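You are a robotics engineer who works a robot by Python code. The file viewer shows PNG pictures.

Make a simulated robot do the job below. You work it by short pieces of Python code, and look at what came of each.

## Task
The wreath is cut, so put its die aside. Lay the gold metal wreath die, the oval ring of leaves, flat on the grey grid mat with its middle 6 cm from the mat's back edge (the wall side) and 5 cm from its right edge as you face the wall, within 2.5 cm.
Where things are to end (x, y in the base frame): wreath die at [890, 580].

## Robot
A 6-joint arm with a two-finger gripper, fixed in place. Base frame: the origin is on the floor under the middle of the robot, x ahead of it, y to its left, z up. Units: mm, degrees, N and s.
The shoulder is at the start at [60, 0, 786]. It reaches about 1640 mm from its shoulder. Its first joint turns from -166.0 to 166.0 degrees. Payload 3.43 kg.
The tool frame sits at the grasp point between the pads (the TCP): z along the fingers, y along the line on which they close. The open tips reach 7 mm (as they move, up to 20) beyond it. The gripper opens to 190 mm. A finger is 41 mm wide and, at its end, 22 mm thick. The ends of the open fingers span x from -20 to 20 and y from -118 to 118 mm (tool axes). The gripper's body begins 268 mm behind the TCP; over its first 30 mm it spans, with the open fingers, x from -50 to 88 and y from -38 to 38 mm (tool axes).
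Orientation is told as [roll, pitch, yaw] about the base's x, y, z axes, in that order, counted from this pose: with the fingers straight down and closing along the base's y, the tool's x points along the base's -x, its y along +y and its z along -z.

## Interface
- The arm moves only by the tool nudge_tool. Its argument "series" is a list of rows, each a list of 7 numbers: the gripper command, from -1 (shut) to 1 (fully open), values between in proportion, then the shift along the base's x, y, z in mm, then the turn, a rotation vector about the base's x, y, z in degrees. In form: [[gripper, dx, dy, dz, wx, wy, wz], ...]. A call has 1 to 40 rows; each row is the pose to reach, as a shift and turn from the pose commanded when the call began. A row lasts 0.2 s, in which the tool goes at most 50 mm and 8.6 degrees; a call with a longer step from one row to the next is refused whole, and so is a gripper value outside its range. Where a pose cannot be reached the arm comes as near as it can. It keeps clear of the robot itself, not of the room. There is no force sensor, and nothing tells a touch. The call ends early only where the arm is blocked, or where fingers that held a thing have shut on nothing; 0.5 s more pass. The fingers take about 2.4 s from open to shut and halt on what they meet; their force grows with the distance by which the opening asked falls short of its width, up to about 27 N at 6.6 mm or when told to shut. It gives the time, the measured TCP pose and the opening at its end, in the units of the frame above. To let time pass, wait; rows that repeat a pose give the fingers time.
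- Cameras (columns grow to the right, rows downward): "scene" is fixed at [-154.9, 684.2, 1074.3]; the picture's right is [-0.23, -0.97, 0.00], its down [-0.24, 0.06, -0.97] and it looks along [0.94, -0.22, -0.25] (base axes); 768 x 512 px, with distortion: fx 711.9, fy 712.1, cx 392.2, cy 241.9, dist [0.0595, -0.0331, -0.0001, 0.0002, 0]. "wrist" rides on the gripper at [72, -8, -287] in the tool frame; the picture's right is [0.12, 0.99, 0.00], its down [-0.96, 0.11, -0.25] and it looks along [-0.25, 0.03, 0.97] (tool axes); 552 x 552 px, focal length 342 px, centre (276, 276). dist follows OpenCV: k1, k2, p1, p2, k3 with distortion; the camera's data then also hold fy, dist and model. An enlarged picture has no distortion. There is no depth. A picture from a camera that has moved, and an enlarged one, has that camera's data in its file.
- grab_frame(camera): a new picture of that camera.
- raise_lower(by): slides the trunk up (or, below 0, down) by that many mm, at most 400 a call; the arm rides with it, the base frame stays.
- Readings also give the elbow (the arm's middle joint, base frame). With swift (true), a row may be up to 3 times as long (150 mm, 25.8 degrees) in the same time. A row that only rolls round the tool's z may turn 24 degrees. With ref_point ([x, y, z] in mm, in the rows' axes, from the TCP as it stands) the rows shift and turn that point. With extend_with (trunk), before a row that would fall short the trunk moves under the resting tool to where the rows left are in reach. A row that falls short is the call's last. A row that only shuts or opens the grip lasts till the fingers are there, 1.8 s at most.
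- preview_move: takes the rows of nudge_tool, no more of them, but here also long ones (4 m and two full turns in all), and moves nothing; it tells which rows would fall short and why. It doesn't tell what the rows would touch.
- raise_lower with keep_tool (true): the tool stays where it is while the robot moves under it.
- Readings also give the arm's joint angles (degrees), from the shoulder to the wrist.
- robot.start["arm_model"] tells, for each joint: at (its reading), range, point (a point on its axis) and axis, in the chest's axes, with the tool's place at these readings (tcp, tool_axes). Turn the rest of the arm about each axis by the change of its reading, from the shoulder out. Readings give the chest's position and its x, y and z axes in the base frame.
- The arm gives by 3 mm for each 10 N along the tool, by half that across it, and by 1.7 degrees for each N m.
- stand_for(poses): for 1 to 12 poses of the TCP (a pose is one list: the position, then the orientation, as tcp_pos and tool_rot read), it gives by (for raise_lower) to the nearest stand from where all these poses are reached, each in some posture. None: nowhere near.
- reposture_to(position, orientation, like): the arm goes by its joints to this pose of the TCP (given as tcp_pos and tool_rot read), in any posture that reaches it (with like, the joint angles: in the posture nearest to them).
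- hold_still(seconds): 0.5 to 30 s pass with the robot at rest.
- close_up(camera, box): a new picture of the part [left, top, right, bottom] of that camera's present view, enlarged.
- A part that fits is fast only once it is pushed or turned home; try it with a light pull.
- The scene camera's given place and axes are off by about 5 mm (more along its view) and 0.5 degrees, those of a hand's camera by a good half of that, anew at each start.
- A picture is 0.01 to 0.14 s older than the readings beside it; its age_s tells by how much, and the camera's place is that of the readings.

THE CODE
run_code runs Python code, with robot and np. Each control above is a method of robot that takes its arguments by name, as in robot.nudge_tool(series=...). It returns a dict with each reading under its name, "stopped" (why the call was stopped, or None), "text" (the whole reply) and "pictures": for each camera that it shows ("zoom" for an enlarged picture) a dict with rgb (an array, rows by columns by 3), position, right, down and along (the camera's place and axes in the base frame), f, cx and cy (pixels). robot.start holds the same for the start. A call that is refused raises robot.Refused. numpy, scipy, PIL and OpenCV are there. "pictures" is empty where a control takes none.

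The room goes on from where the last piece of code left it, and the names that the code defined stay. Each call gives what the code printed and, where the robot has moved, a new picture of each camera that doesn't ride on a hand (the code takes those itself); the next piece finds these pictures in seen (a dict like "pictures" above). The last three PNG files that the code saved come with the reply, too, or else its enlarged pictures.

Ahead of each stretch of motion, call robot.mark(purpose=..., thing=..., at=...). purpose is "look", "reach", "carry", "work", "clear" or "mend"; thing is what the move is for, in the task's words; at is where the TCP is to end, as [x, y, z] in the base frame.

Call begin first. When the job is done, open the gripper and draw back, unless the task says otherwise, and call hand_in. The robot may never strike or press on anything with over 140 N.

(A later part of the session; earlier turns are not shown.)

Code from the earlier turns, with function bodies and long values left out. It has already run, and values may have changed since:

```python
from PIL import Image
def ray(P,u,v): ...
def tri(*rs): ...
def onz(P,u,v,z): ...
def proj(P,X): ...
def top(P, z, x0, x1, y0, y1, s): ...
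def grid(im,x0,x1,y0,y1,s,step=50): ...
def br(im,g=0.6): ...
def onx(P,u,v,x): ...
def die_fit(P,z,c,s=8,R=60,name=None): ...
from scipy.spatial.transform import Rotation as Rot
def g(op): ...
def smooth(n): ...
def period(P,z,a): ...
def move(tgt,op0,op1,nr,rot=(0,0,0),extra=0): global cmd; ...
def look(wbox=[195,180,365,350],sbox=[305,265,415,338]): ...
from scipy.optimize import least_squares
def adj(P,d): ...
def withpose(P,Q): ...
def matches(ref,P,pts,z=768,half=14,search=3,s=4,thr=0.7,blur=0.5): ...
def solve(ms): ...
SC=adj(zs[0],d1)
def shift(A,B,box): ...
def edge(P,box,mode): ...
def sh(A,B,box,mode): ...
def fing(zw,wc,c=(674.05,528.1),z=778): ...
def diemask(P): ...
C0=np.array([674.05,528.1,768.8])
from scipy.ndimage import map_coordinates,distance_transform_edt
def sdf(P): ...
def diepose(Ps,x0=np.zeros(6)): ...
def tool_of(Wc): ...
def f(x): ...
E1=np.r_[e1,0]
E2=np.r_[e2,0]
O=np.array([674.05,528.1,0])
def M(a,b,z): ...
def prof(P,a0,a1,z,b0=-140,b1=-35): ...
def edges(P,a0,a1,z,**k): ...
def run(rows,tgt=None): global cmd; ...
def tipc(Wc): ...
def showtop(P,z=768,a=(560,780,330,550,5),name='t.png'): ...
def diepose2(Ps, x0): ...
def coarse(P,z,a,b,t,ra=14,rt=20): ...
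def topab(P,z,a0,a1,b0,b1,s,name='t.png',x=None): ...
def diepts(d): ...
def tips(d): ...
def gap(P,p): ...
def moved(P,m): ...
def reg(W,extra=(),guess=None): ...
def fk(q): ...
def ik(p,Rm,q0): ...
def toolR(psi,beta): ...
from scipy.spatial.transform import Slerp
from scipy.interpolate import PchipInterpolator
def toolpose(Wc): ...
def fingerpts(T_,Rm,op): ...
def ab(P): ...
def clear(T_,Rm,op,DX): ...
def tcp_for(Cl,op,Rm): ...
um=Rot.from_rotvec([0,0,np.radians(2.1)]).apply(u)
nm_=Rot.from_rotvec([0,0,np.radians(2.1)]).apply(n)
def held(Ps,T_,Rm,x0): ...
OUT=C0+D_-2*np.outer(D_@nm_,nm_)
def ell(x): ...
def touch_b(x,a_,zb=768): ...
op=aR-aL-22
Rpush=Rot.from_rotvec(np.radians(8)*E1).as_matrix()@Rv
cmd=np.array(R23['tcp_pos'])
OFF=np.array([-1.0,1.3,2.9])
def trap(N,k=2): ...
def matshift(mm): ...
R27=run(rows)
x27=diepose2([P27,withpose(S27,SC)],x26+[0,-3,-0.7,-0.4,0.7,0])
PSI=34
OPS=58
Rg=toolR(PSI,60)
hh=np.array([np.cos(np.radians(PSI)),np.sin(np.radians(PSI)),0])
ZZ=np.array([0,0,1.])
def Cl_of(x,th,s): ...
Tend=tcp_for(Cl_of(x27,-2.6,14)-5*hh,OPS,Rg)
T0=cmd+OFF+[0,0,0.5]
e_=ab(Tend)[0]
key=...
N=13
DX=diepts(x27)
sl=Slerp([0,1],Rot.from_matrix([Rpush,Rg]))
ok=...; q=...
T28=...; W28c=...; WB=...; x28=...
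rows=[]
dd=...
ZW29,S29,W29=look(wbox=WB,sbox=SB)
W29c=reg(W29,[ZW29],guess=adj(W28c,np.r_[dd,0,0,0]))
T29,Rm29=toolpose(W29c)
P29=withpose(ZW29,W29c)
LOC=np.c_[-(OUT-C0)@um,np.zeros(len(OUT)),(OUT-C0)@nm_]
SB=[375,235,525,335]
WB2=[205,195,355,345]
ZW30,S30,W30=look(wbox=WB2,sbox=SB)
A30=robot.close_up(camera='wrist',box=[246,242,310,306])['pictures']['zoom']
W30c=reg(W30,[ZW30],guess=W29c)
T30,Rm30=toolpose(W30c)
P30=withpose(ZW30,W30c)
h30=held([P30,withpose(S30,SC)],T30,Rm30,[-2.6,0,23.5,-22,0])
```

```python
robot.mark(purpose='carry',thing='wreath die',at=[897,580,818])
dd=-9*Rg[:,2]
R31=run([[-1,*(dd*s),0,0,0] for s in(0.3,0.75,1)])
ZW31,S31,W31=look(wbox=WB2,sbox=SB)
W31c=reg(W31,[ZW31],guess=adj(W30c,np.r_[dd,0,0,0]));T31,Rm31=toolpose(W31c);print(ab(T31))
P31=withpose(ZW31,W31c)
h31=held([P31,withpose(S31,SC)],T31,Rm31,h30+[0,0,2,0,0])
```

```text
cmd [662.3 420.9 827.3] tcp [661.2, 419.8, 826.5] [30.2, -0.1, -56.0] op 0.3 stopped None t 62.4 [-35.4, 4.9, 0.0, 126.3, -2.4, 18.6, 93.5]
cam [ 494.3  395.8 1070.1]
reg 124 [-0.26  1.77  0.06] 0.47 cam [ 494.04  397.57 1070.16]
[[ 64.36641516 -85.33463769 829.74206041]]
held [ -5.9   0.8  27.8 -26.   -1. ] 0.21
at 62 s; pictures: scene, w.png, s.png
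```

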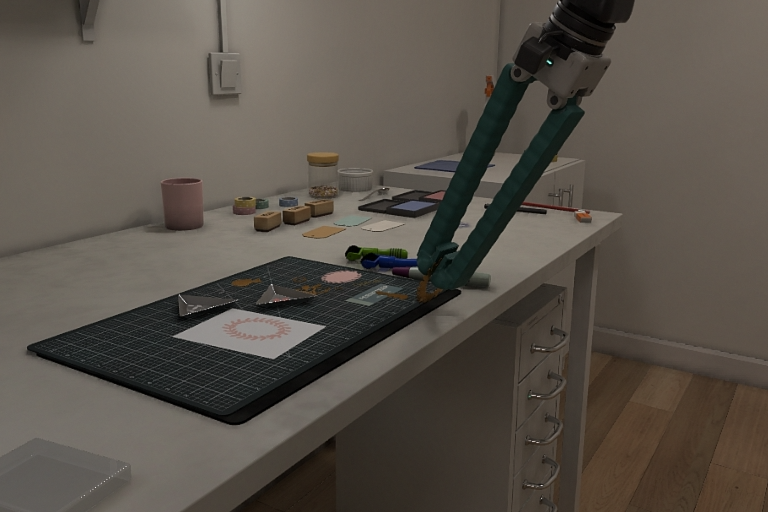

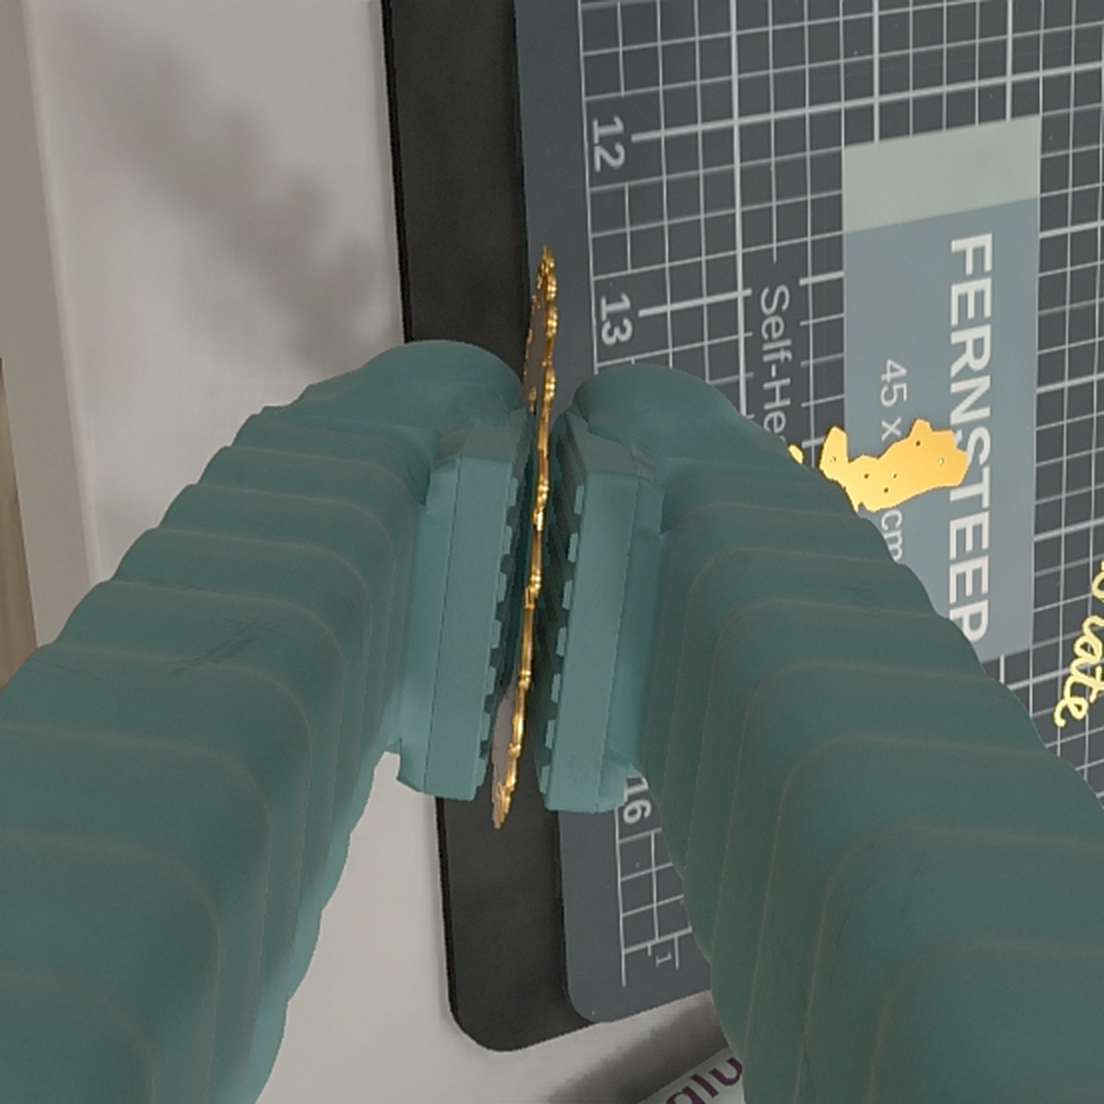

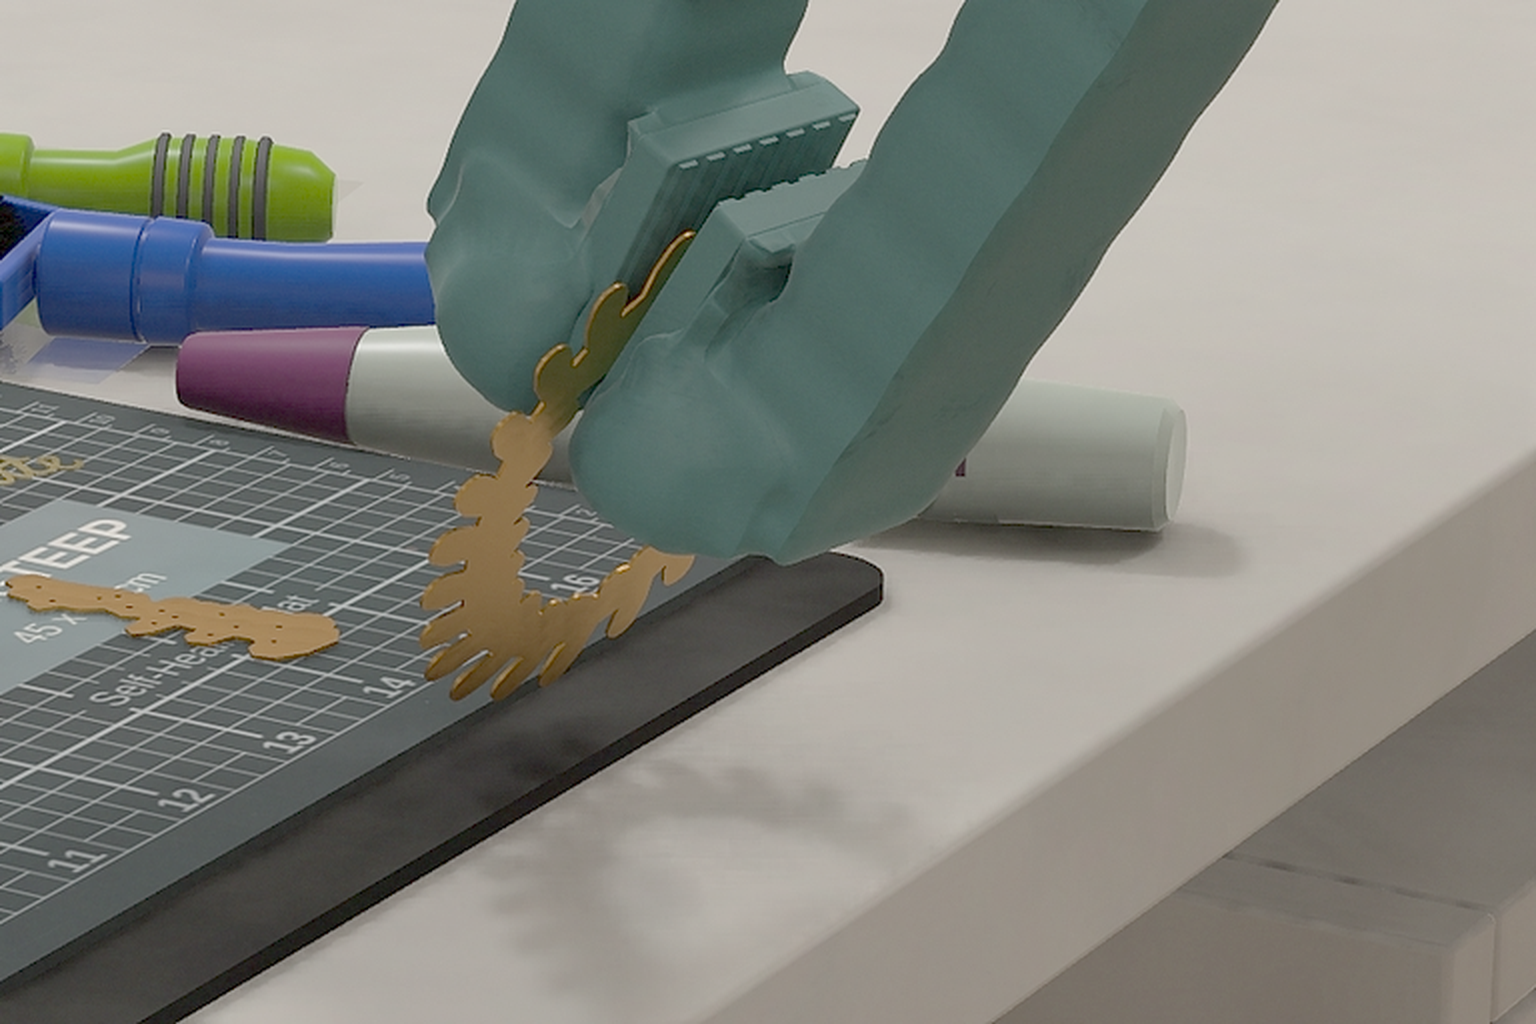

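```python
def hpts(d): return Rot.from_euler('yxz',d[3:6],degrees=True).apply(LOC)+d[:3]
def held(Ps,T_,Rm,x0s):
    D=[sdf(P) for P in Ps]
    def f(d):
        L=hpts(d);o=[]
        for P,Dm in zip(Ps,D):
            vs=[]
            for dy in(0.4,-0.4):
                uv=(proj(P,T_+(L+[0,dy,0])@Rm.T)+.5)*3-.5;vs.append(map_coordinates(Dm,[uv[:,1],uv[:,0]],order=1,mode='nearest',output=float))
            o.append(np.maximum(*vs))
        return np.concatenate(o)
    best=None
    for x in x0s:
        x=np.array(x,float)
        for fs in(2,0.7):
            xb=x.copy();r=least_squares(lambda y:f(y-10+xb),np.full(6,10.),loss='cauchy',f_scale=fs,diff_step=2e-3);x=r.x-10+xb
        sc=(abs(r.fun)<0.7).mean()
        if best is None or sc>best[0]:best=(sc,x)
    Wd=T_+hpts(best[1])@Rm.T
    print('held',best[1].round(1),round(best[0],2),'lowest',Wd[Wd[:,2].argmin()].round(1));return best[1]
h30=held([P30,withpose(S30,SC)],T30,Rm30,[[*h30[:5],0]])
h31=held([P31,withpose(S31,SC)],T31,Rm31,[[x_,-1,z_,r_,3.5,-2] for x_ in(-1,-2.5) for z_ in(24,26) for r_ in(-24,-28)])
import time;time.sleep(2)
S31b=robot.close_up(camera='scene',box=SB);print(S31b['text'])
print(sh(S31,S31b['pictures']['zoom'],(205,200,330,355),'die'))
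```

```text
held [ -0.2   0.1  22.9 -26.   -1.5  -0.2] 0.64 lowest [698.1 435.2 766.6]
held [ -2.8   0.7  25.2 -26.3  -1.1  -2.1] 0.33 lowest [696.8 431.3 772.5]
5.13 times; it has an f, cx and cy of its own
[-0.02  0.  ]
at 62 s; pictures: 217_zoom.png
```

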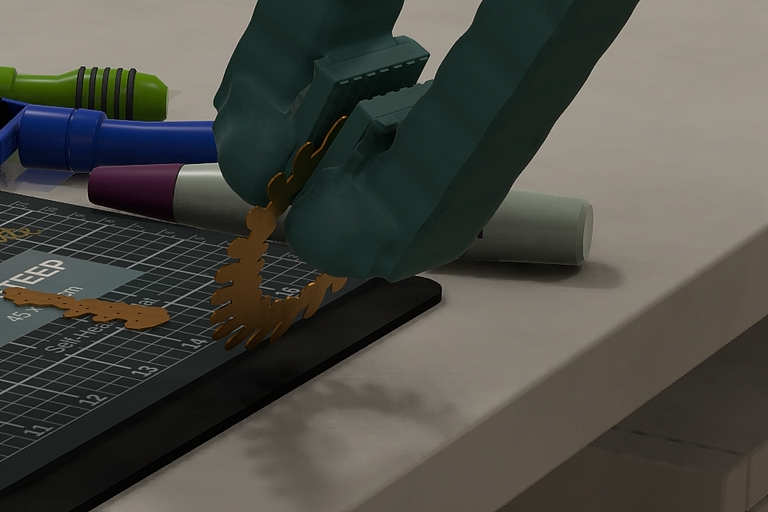

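```python
import inspect
S=robot.grab_frame(camera='scene')['pictures']['scene']
W=robot.grab_frame(camera='wrist')['pictures']['wrist']
Image.fromarray(S['rgb']).resize((1536,1024),Image.LANCZOS).save('a.png')
Image.fromarray(W['rgb']).resize((1104,1104),Image.LANCZOS).save('b.png')
Z=robot.close_up(camera='scene',box=[240,190,450,330])['pictures']['zoom']
Image.fromarray(br(Z['rgb'],0.6)).resize((1536,1024),Image.LANCZOS).save('c.png')
print(LOC.shape, LOC.min(0), LOC.max(0))
```

```text
(1101, 3) [-35.67605809   0.         -44.12456727] [35.28583474  0.         43.09812511]
at 62 s; pictures: a.png, b.png, c.png
```

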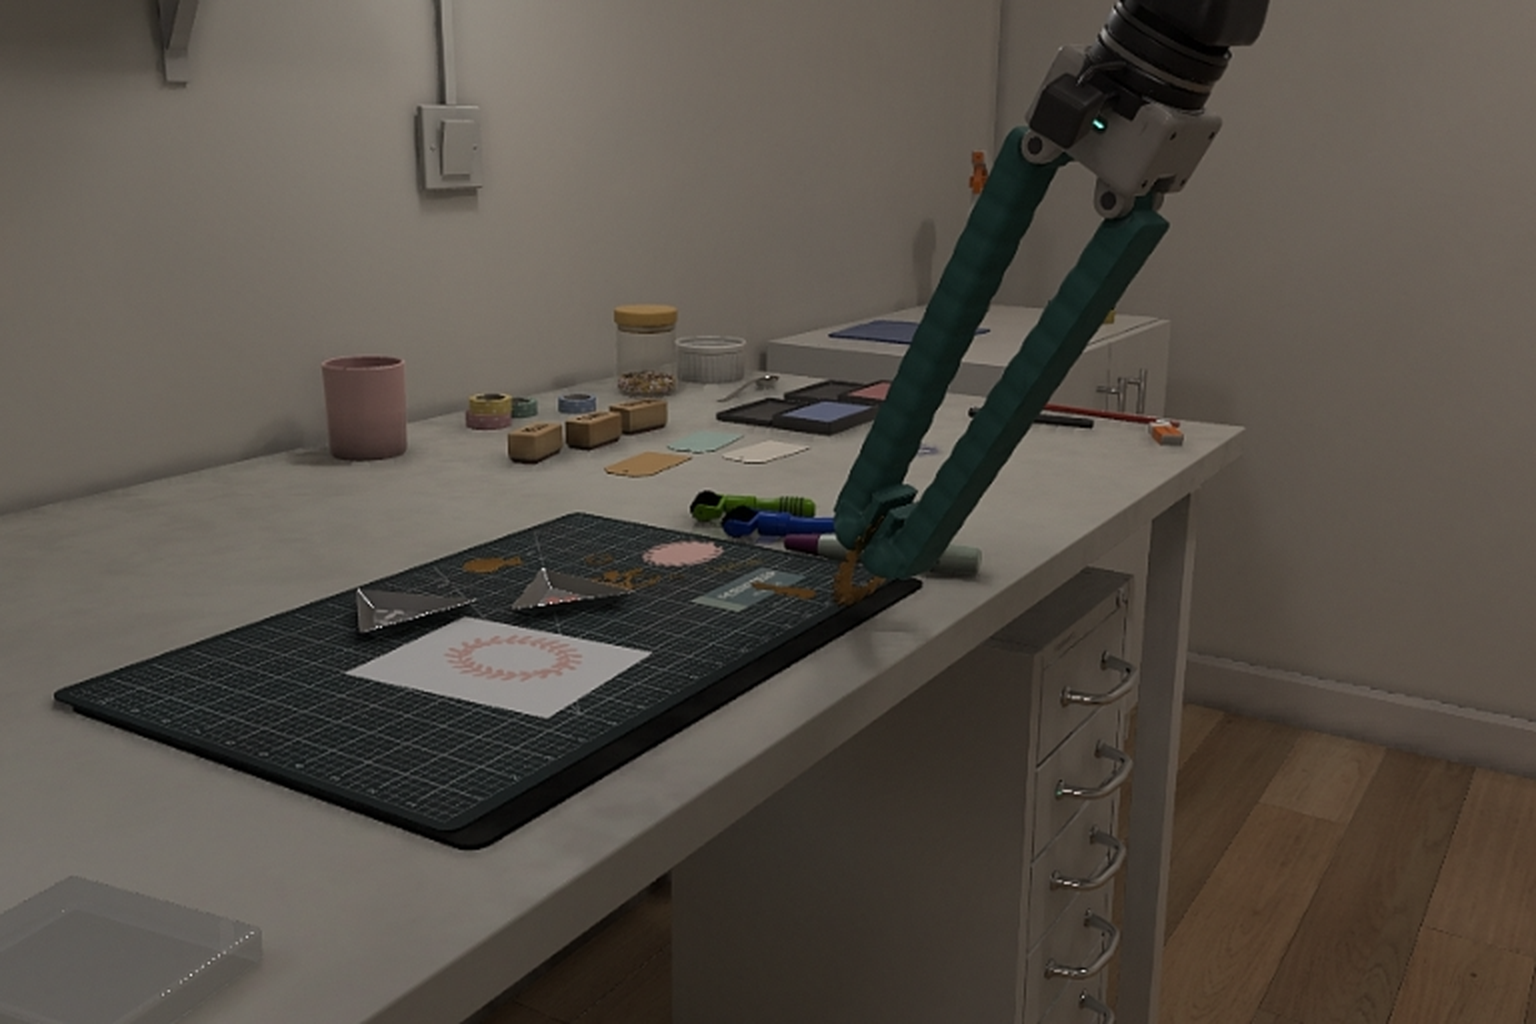

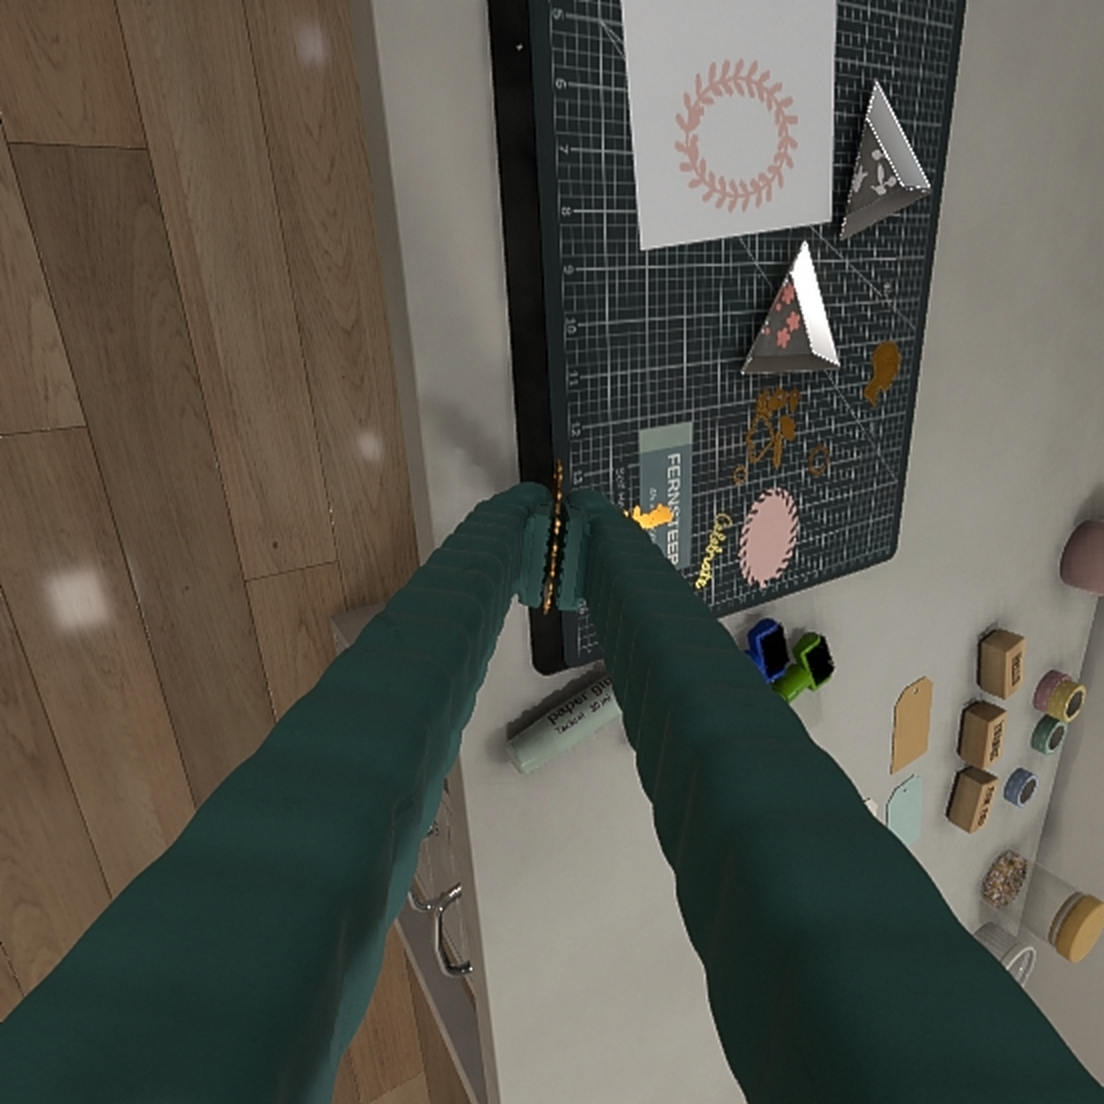

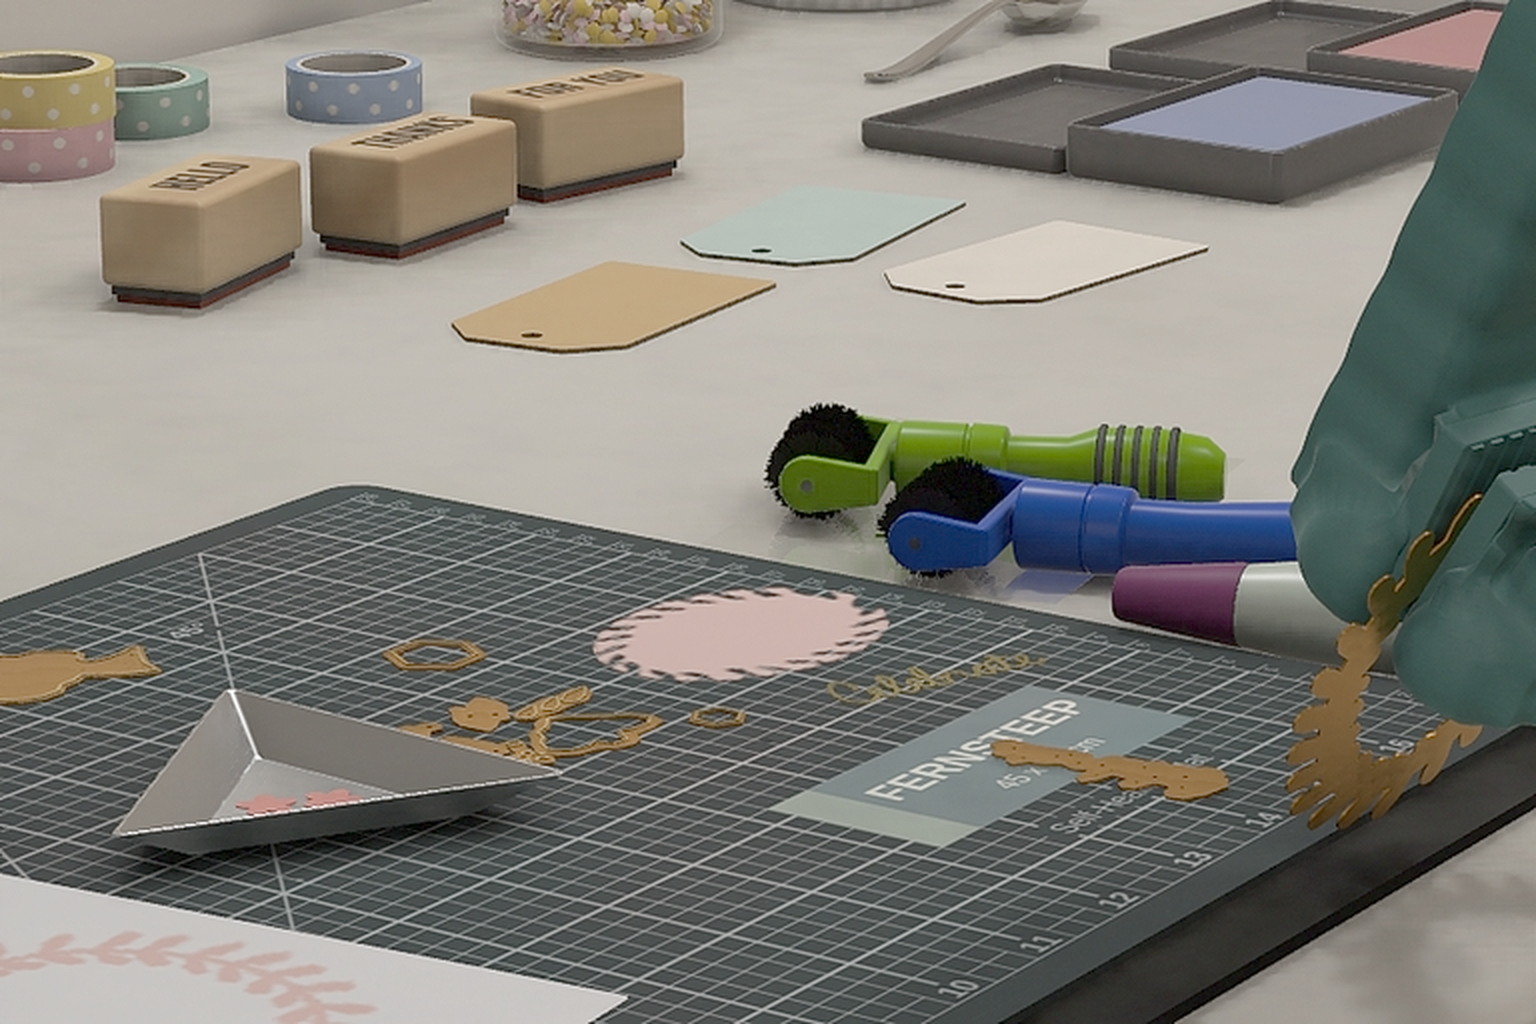

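```python
print('goal ab',ab(np.array([[890,580,768.]])))
Toff=T31-cmd;print('Toff',Toff)
BE=38.
Rf=toolR(135.3,180-BE)
Th=M(101,195,826.)
N=24
s_=trap(N,4)
# position: lift first, arc over, settle
tt=np.arange(1,N+1)/N
def sm(x): x=np.clip(x,0,1);return x*x*(3-2*x)
sh=sm((tt-0.04)/0.92)
zz=PchipInterpolator([0,0.06,0.25,0.5,0.75,0.94,1],[829.7,836,872,884,862,830,826])(tt)
sr=np.r_[0,trap(N-2,4),1]
rows=[];q=np.array([-35.4,4.9,0,126.3,-2.4,18.6,93.5]);prev=(cmd.copy(),Rg)
for i in range(N):
    T=T31+(Th-T31)*sh[i];T[2]=zz[i]
    Rm=toolR(34+(135.3-34)*sr[i],60+(180-BE-60)*sr[i])
    c=T-Toff
    rv=np.degrees(Rot.from_matrix(Rm@Rg.T).as_rotvec())
    rows.append([-1,*(c-cmd),*rv])
    q=ik(c,Rm,q)
    Dw=T+hpts(h31)@Rm.T
    print(i,ab(T[None])[0].round(0),'step',round(np.linalg.norm(c-prev[0]),1),round(np.degrees(Rot.from_matrix(Rm@prev[1].T).magnitude()),1),'low',Dw[:,2].min().round(1),q.round(0))
    prev=(c,Rm)
p=robot.preview_move(series=[[float(x) for x in r] for r in rows]);print(p['text'])
print(robot.start['arm_model'])
```

```text
goal ab [[116.92505454 188.82940481 768.        ]]
Toff [-2.51249168  1.24019363  2.47136381]
0 [ 64. -85. 834.] step 4.0 0.0 low 776.2 [-35.   5.   0. 126.  -2.  19.  93.]
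1 [ 65. -84. 840.] step 6.1 0.9 low 781.7 [-35.   5.   0. 125.  -1.  21.  91.]
2 [ 65. -79. 848.] step 9.9 2.7 low 789.3 [-34.   5.   0. 122.   3.  25.  85.]
3 [ 66. -71. 858.] step 12.4 4.5 low 797.4 [-33.   7.   0. 118.   6.  31.  79.]
4 [ 68. -61. 866.] step 13.4 6.3 low 804.0 [-33.   9.   0. 113.   7.  38.  72.]
5 [ 69. -48. 872.] step 13.7 7.2 low 807.7 [-32.  12.   0. 107.   7.  46.  67.]
6 [ 71. -34. 875.] step 14.8 7.2 low 809.4 [-33.  15.   0. 101.   6.  54.  63.]
7 [ 73. -18. 878.] step 16.3 7.2 low 811.2 [-33.  18.   0.  95.   4.  61.  60.]
8 [ 75.  -1. 880.] step 17.4 7.2 low 813.0 [-35.  22.   0.  89.   2.  67.  56.]
9 [ 78.  17. 882.] step 18.3 7.2 low 814.7 [-36.  25.   0.  82.  -1.  74.  53.]
10 [ 80.  36. 884.] step 18.9 7.2 low 816.2 [-37.  29.   0.  76.  -4.  80.  49.]
11 [ 83.  55. 884.] step 19.2 7.2 low 817.3 [-39.  32.   0.  71.  -8.  85.  46.]
12 [ 85.  74. 883.] step 19.2 7.2 low 817.4 [-41.  36.   0.  66. -12.  89.  42.]
13 [ 88.  93. 880.] step 19.0 7.2 low 816.3 [-43.  39.   0.  61. -16.  92.  38.]
14 [ 90. 111. 877.] step 18.6 7.2 low 814.4 [-45.  41.   0.  58. -21.  94.  34.]
15 [ 92. 128. 872.] step 17.9 7.2 low 812.1 [-46.  43.   0.  57. -25.  95.  30.]
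16 [ 94. 144. 867.] step 16.8 7.2 low 809.7 [-48.  44.   0.  56. -30.  94.  27.]
17 [ 96. 158. 862.] step 15.3 7.2 low 807.8 [-50.  45.   0.  58. -35.  93.  25.]
18 [ 98. 170. 856.] step 14.0 7.2 low 804.9 [-51.  45.   0.  61. -41.  90.  24.]
19 [ 99. 181. 848.] step 13.1 6.3 low 800.0 [-53.  45.   0.  65. -45.  86.  24.]
20 [100. 188. 839.] step 11.3 4.5 low 794.3 [-54.  45.   0.  68. -49.  84.  24.]
21 [101. 193. 833.] step 8.4 2.7 low 789.0 [-54.  45.   0.  70. -51.  82.  25.]
22 [101. 195. 828.] step 4.5 0.9 low 785.3 [-54.  45.   0.  70. -52.  81.  25.]
23 [101. 195. 826.] step 2.5 0.0 low 782.8 [-54.  45.   0.  71. -52.  81.  25.]
every row is in reach
{'at': [-59.78, 13.32, 0.0, 92.84, 0.0, 73.84, 59.75], 'range': [[-164.0, 164.0], [-84.0, 118.0], [0.0, 0.0], [2.0, 147.0], [-164.0, 164.0], [-115.0, 115.0], [-172.0, 172.0]], 'point': [[60.0, -0.2, -214.3], [60.0, -0.2, 0.1], [84.6, 42.0, 206.7], [165.3, 180.5, 677.8], [251.2, 328.0, 677.9], [419.7, 617.2, 581.0], [419.7, 617.2, 511.0]], 'axis': [[0.0, 0.0003, -1.0], [-0.8641, 0.5033, 0.0001], [0.0, 0.0, 0.0], [-0.8641, 0.5033, 0.0001], [0.4834, 0.83, -0.2781], [-0.8641, 0.5033, 0.0001], [0.0, 0.0003, -1.0]], 'slides': [False, False, False, False, False, False, False], 'tcp': [419.7, 617.3, 166.0], 'tool_axes': [[-1.0, -0.0005, 0.0], [-0.0005, 1.0, 0.0003], [0.0, 0.0003, -1.0]]}
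at 62 s; pictures: scene
```

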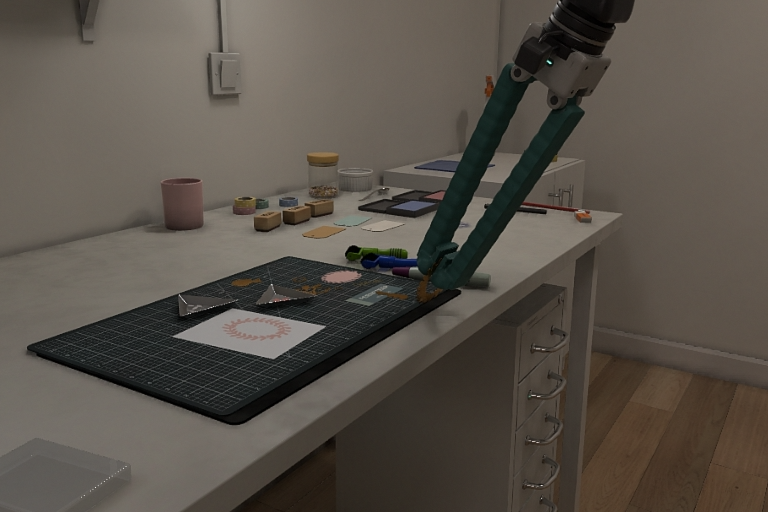

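```python
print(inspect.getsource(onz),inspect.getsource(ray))
Sc=withpose(S,SC)
for uv in [(5,258),(100,236),(150,226)]:
    print(ab(np.atleast_2d(onz(Sc,uv,763))).round(0))
bw=ab(np.atleast_2d(onz(Sc,(100,236),763)))[0,1]
for uv in [(88,40),(88,0),(40,12),(225,75)]:
    d=np.ravel(ray(Sc,uv));p0=np.array(Sc['position']);t=(bw-(p0-O)@E2)/(d@E2);print(uv,ab((p0+t*d)[None]).round(0))
for i in range(0,N,2):
    Rm=Rot.from_rotvec(np.radians(rows[i][4:])).as_matrix()@Rg;c=cmd+rows[i][1:4]
    print(i,'wrist',ab((c-415*Rm[:,2])[None]).round(0),'hand',ab((c-290*Rm[:,2])[None]).round(0))
Image.fromarray(br(robot.start['pictures']['wrist']['rgb'])).resize((1104,1104)).save('a.png')
Image.fromarray(br(robot.start['pictures']['scene']['rgb'])).resize((1536,1024)).save('b.png')
```

```text
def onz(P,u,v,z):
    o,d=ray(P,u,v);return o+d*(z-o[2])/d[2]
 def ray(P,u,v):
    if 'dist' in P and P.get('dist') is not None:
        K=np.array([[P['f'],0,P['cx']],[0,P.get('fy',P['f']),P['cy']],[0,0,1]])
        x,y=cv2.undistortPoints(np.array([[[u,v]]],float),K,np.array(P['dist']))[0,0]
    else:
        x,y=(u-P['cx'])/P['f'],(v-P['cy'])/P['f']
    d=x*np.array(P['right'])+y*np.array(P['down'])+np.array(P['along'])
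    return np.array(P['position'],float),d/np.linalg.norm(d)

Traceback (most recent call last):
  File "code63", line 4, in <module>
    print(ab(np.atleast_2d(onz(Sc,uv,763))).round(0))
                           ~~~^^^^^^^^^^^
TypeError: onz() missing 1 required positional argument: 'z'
at 62 s; pictures: none, as the robot has not moved
```

```python
for uv in [(5,258),(100,236),(150,226)]:
    print(ab(np.atleast_2d(onz(Sc,*uv,763))).round(0))
bw=ab(np.atleast_2d(onz(Sc,100,236,763)))[0,1]
for uv in [(88,40),(88,0),(40,12),(225,75)]:
    p0,d=ray(Sc,*uv);t=(bw-(p0-O)@E2)/(d@E2);print(uv,ab((p0+t*d)[None]).round(0))
for i in range(1,N,2):
    Rm=Rot.from_rotvec(np.radians(rows[i][4:])).as_matrix()@Rg;c=cmd+rows[i][1:4]
    print(i,'wrist',ab((c-415*Rm[:,2])[None]).round(0),'hand',ab((c-290*Rm[:,2])[None]).round(0))
Image.fromarray(br(robot.start['pictures']['wrist']['rgb'])).resize((1104,1104)).save('a.png')
Image.fromarray(br(robot.start['pictures']['scene']['rgb'])).resize((1536,1024)).save('b.png')
```

```text
[[-79. 629. 763.]]
[[ 97. 632. 763.]]
[[200. 623. 763.]]
(88, 40) [[ 111.  632. 1104.]]
(88, 0) [[ 119.  632. 1169.]]
(40, 12) [[  30.  632. 1144.]]
(225, 75) [[ 431.  632. 1044.]]
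1 wrist [[  30. -283. 1199.]] hand [[  41. -223. 1090.]]
3 wrist [[  54. -244. 1232.]] hand [[  58. -191. 1118.]]
5 wrist [[  83. -163. 1268.]] hand [[  80. -128. 1148.]]
7 wrist [[  91.  -67. 1287.]] hand [[  86.  -52. 1163.]]
9 wrist [[  74.   30. 1295.]] hand [[  76.   26. 1170.]]
11 wrist [[  35.  117. 1289.]] hand [[  50.   98. 1166.]]
13 wrist [[ -20.  184. 1268.]] hand [[  13.  157. 1150.]]
15 wrist [[ -84.  224. 1232.]] hand [[ -30.  195. 1123.]]
17 wrist [[-148.  233. 1185.]] hand [[ -73.  211. 1087.]]
19 wrist [[-199.  215. 1129.]] hand [[-109.  205. 1043.]]
21 wrist [[-221.  198. 1089.]] hand [[-123.  197. 1011.]]
23 wrist [[-223.  196. 1079.]] hand [[-125.  196. 1002.]]
at 62 s; pictures: a.png, b.png
```

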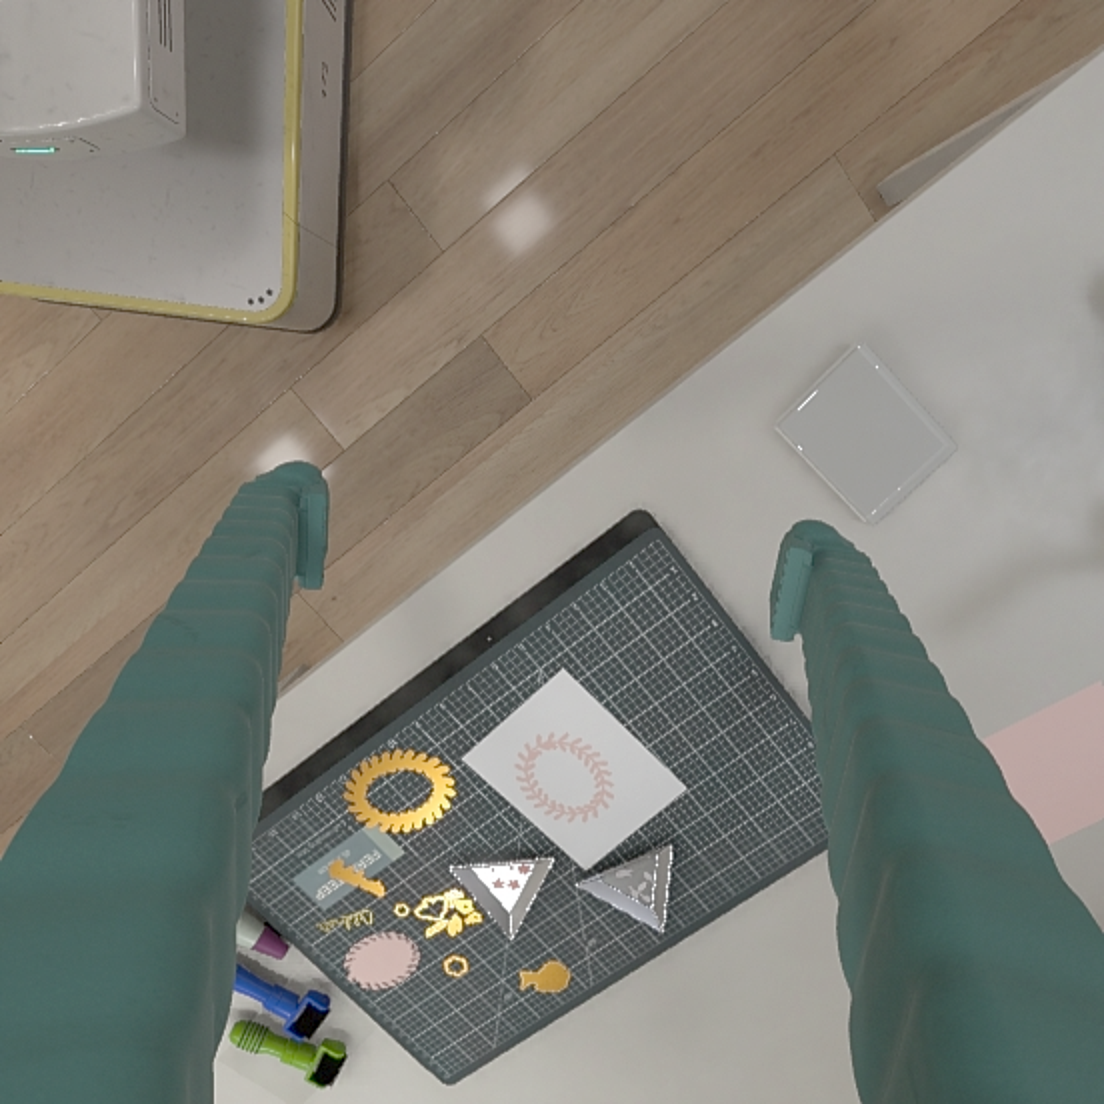

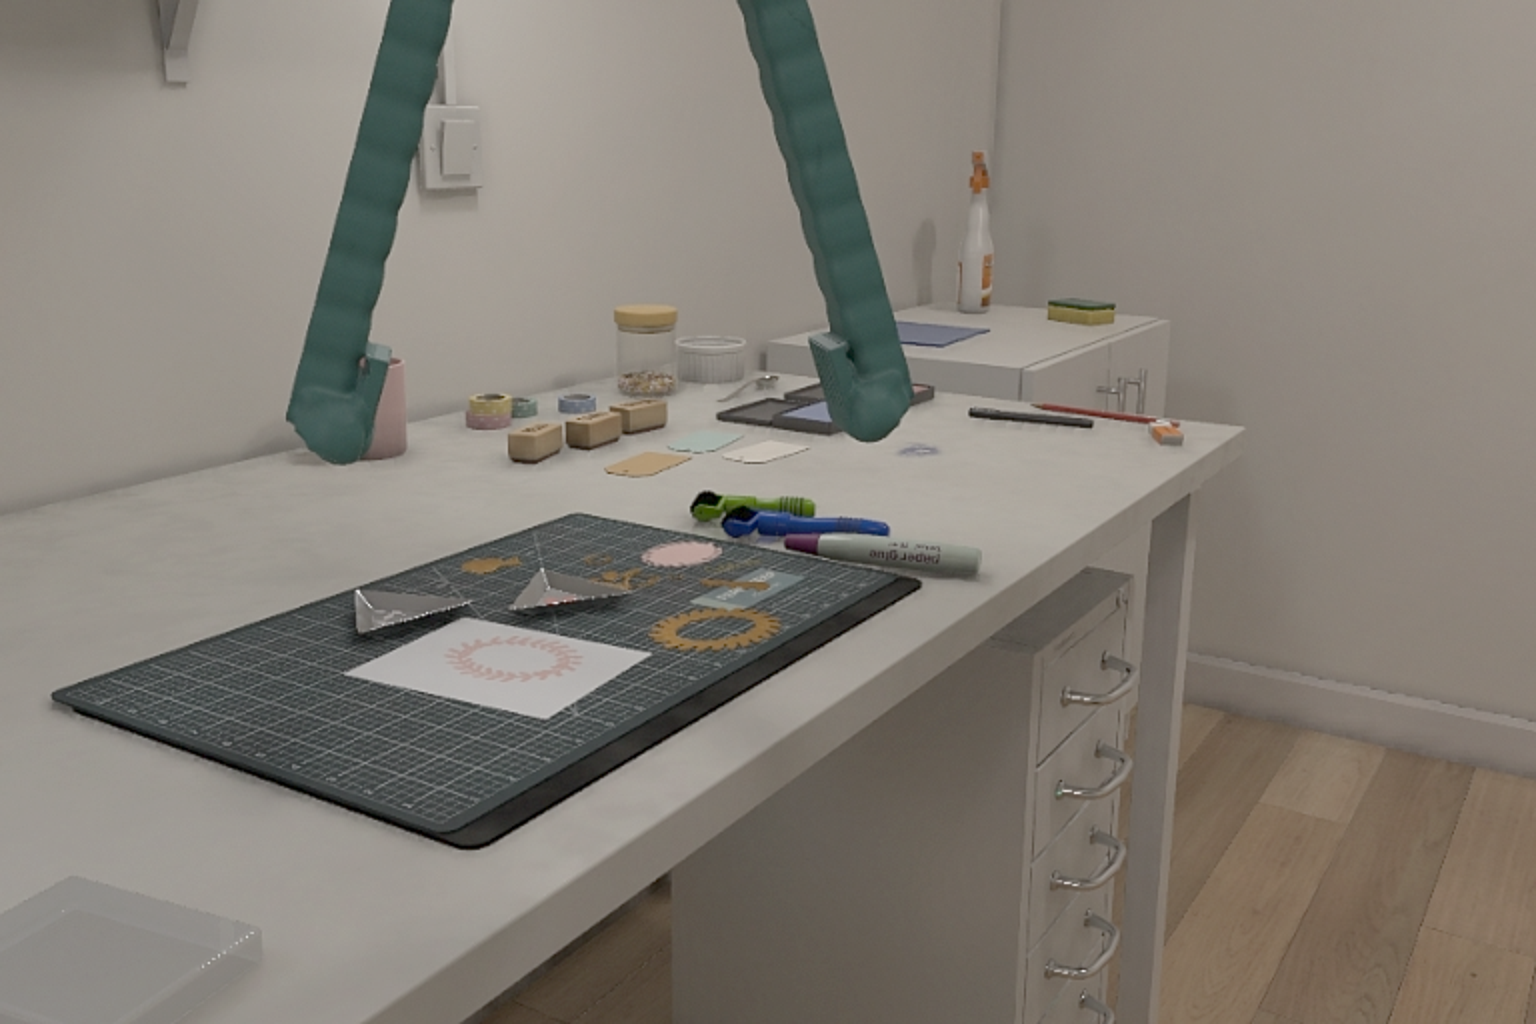

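```python
robot.mark(purpose='carry',thing='wreath die',at=[float(v) for v in (M(101,195,811.2)-Toff)])
r=run(rows)
print(r['text'])
w,s,f=look([195,170,365,340],[225,205,375,305])
Image.fromarray(br(f['rgb'])).resize((1104,1104),Image.LANCZOS).save('f.png')
```

```text
cmd [885.5 594.3 823.5] tcp [884.8, 595.7, 822.6] [-51.8, -0.1, 45.1] op 0.3 stopped None t 67.5 [-54.2, 44.8, 0.0, 70.4, -51.7, 81.4, 25.4]
time: 67.5
tcp_pos: [884.8, 595.7, 822.6]
tool_rot: [-51.8, -0.1, 45.1]
opening: 0.3
joint angles: [-54.2, 44.8, 0.0, 70.4, -51.7, 81.4, 25.4]
elbow: [372.6, 433.0, 1254.0]
joints allow a turn about the tool's z of: [140.0, -190.0]
trunk travel left (down, up): [-161.0, 79.0]
chest position: [0.2, 0.4, 786.6]
chest axes: [[1.0, 0.0, -0.0001], [0.0, 1.0, -0.0005], [0.0001, 0.0005, 1.0]]
cam [ 678.3  700.4 1007.8]
at 68 s; pictures: scene, w.png, s.png, f.png
```

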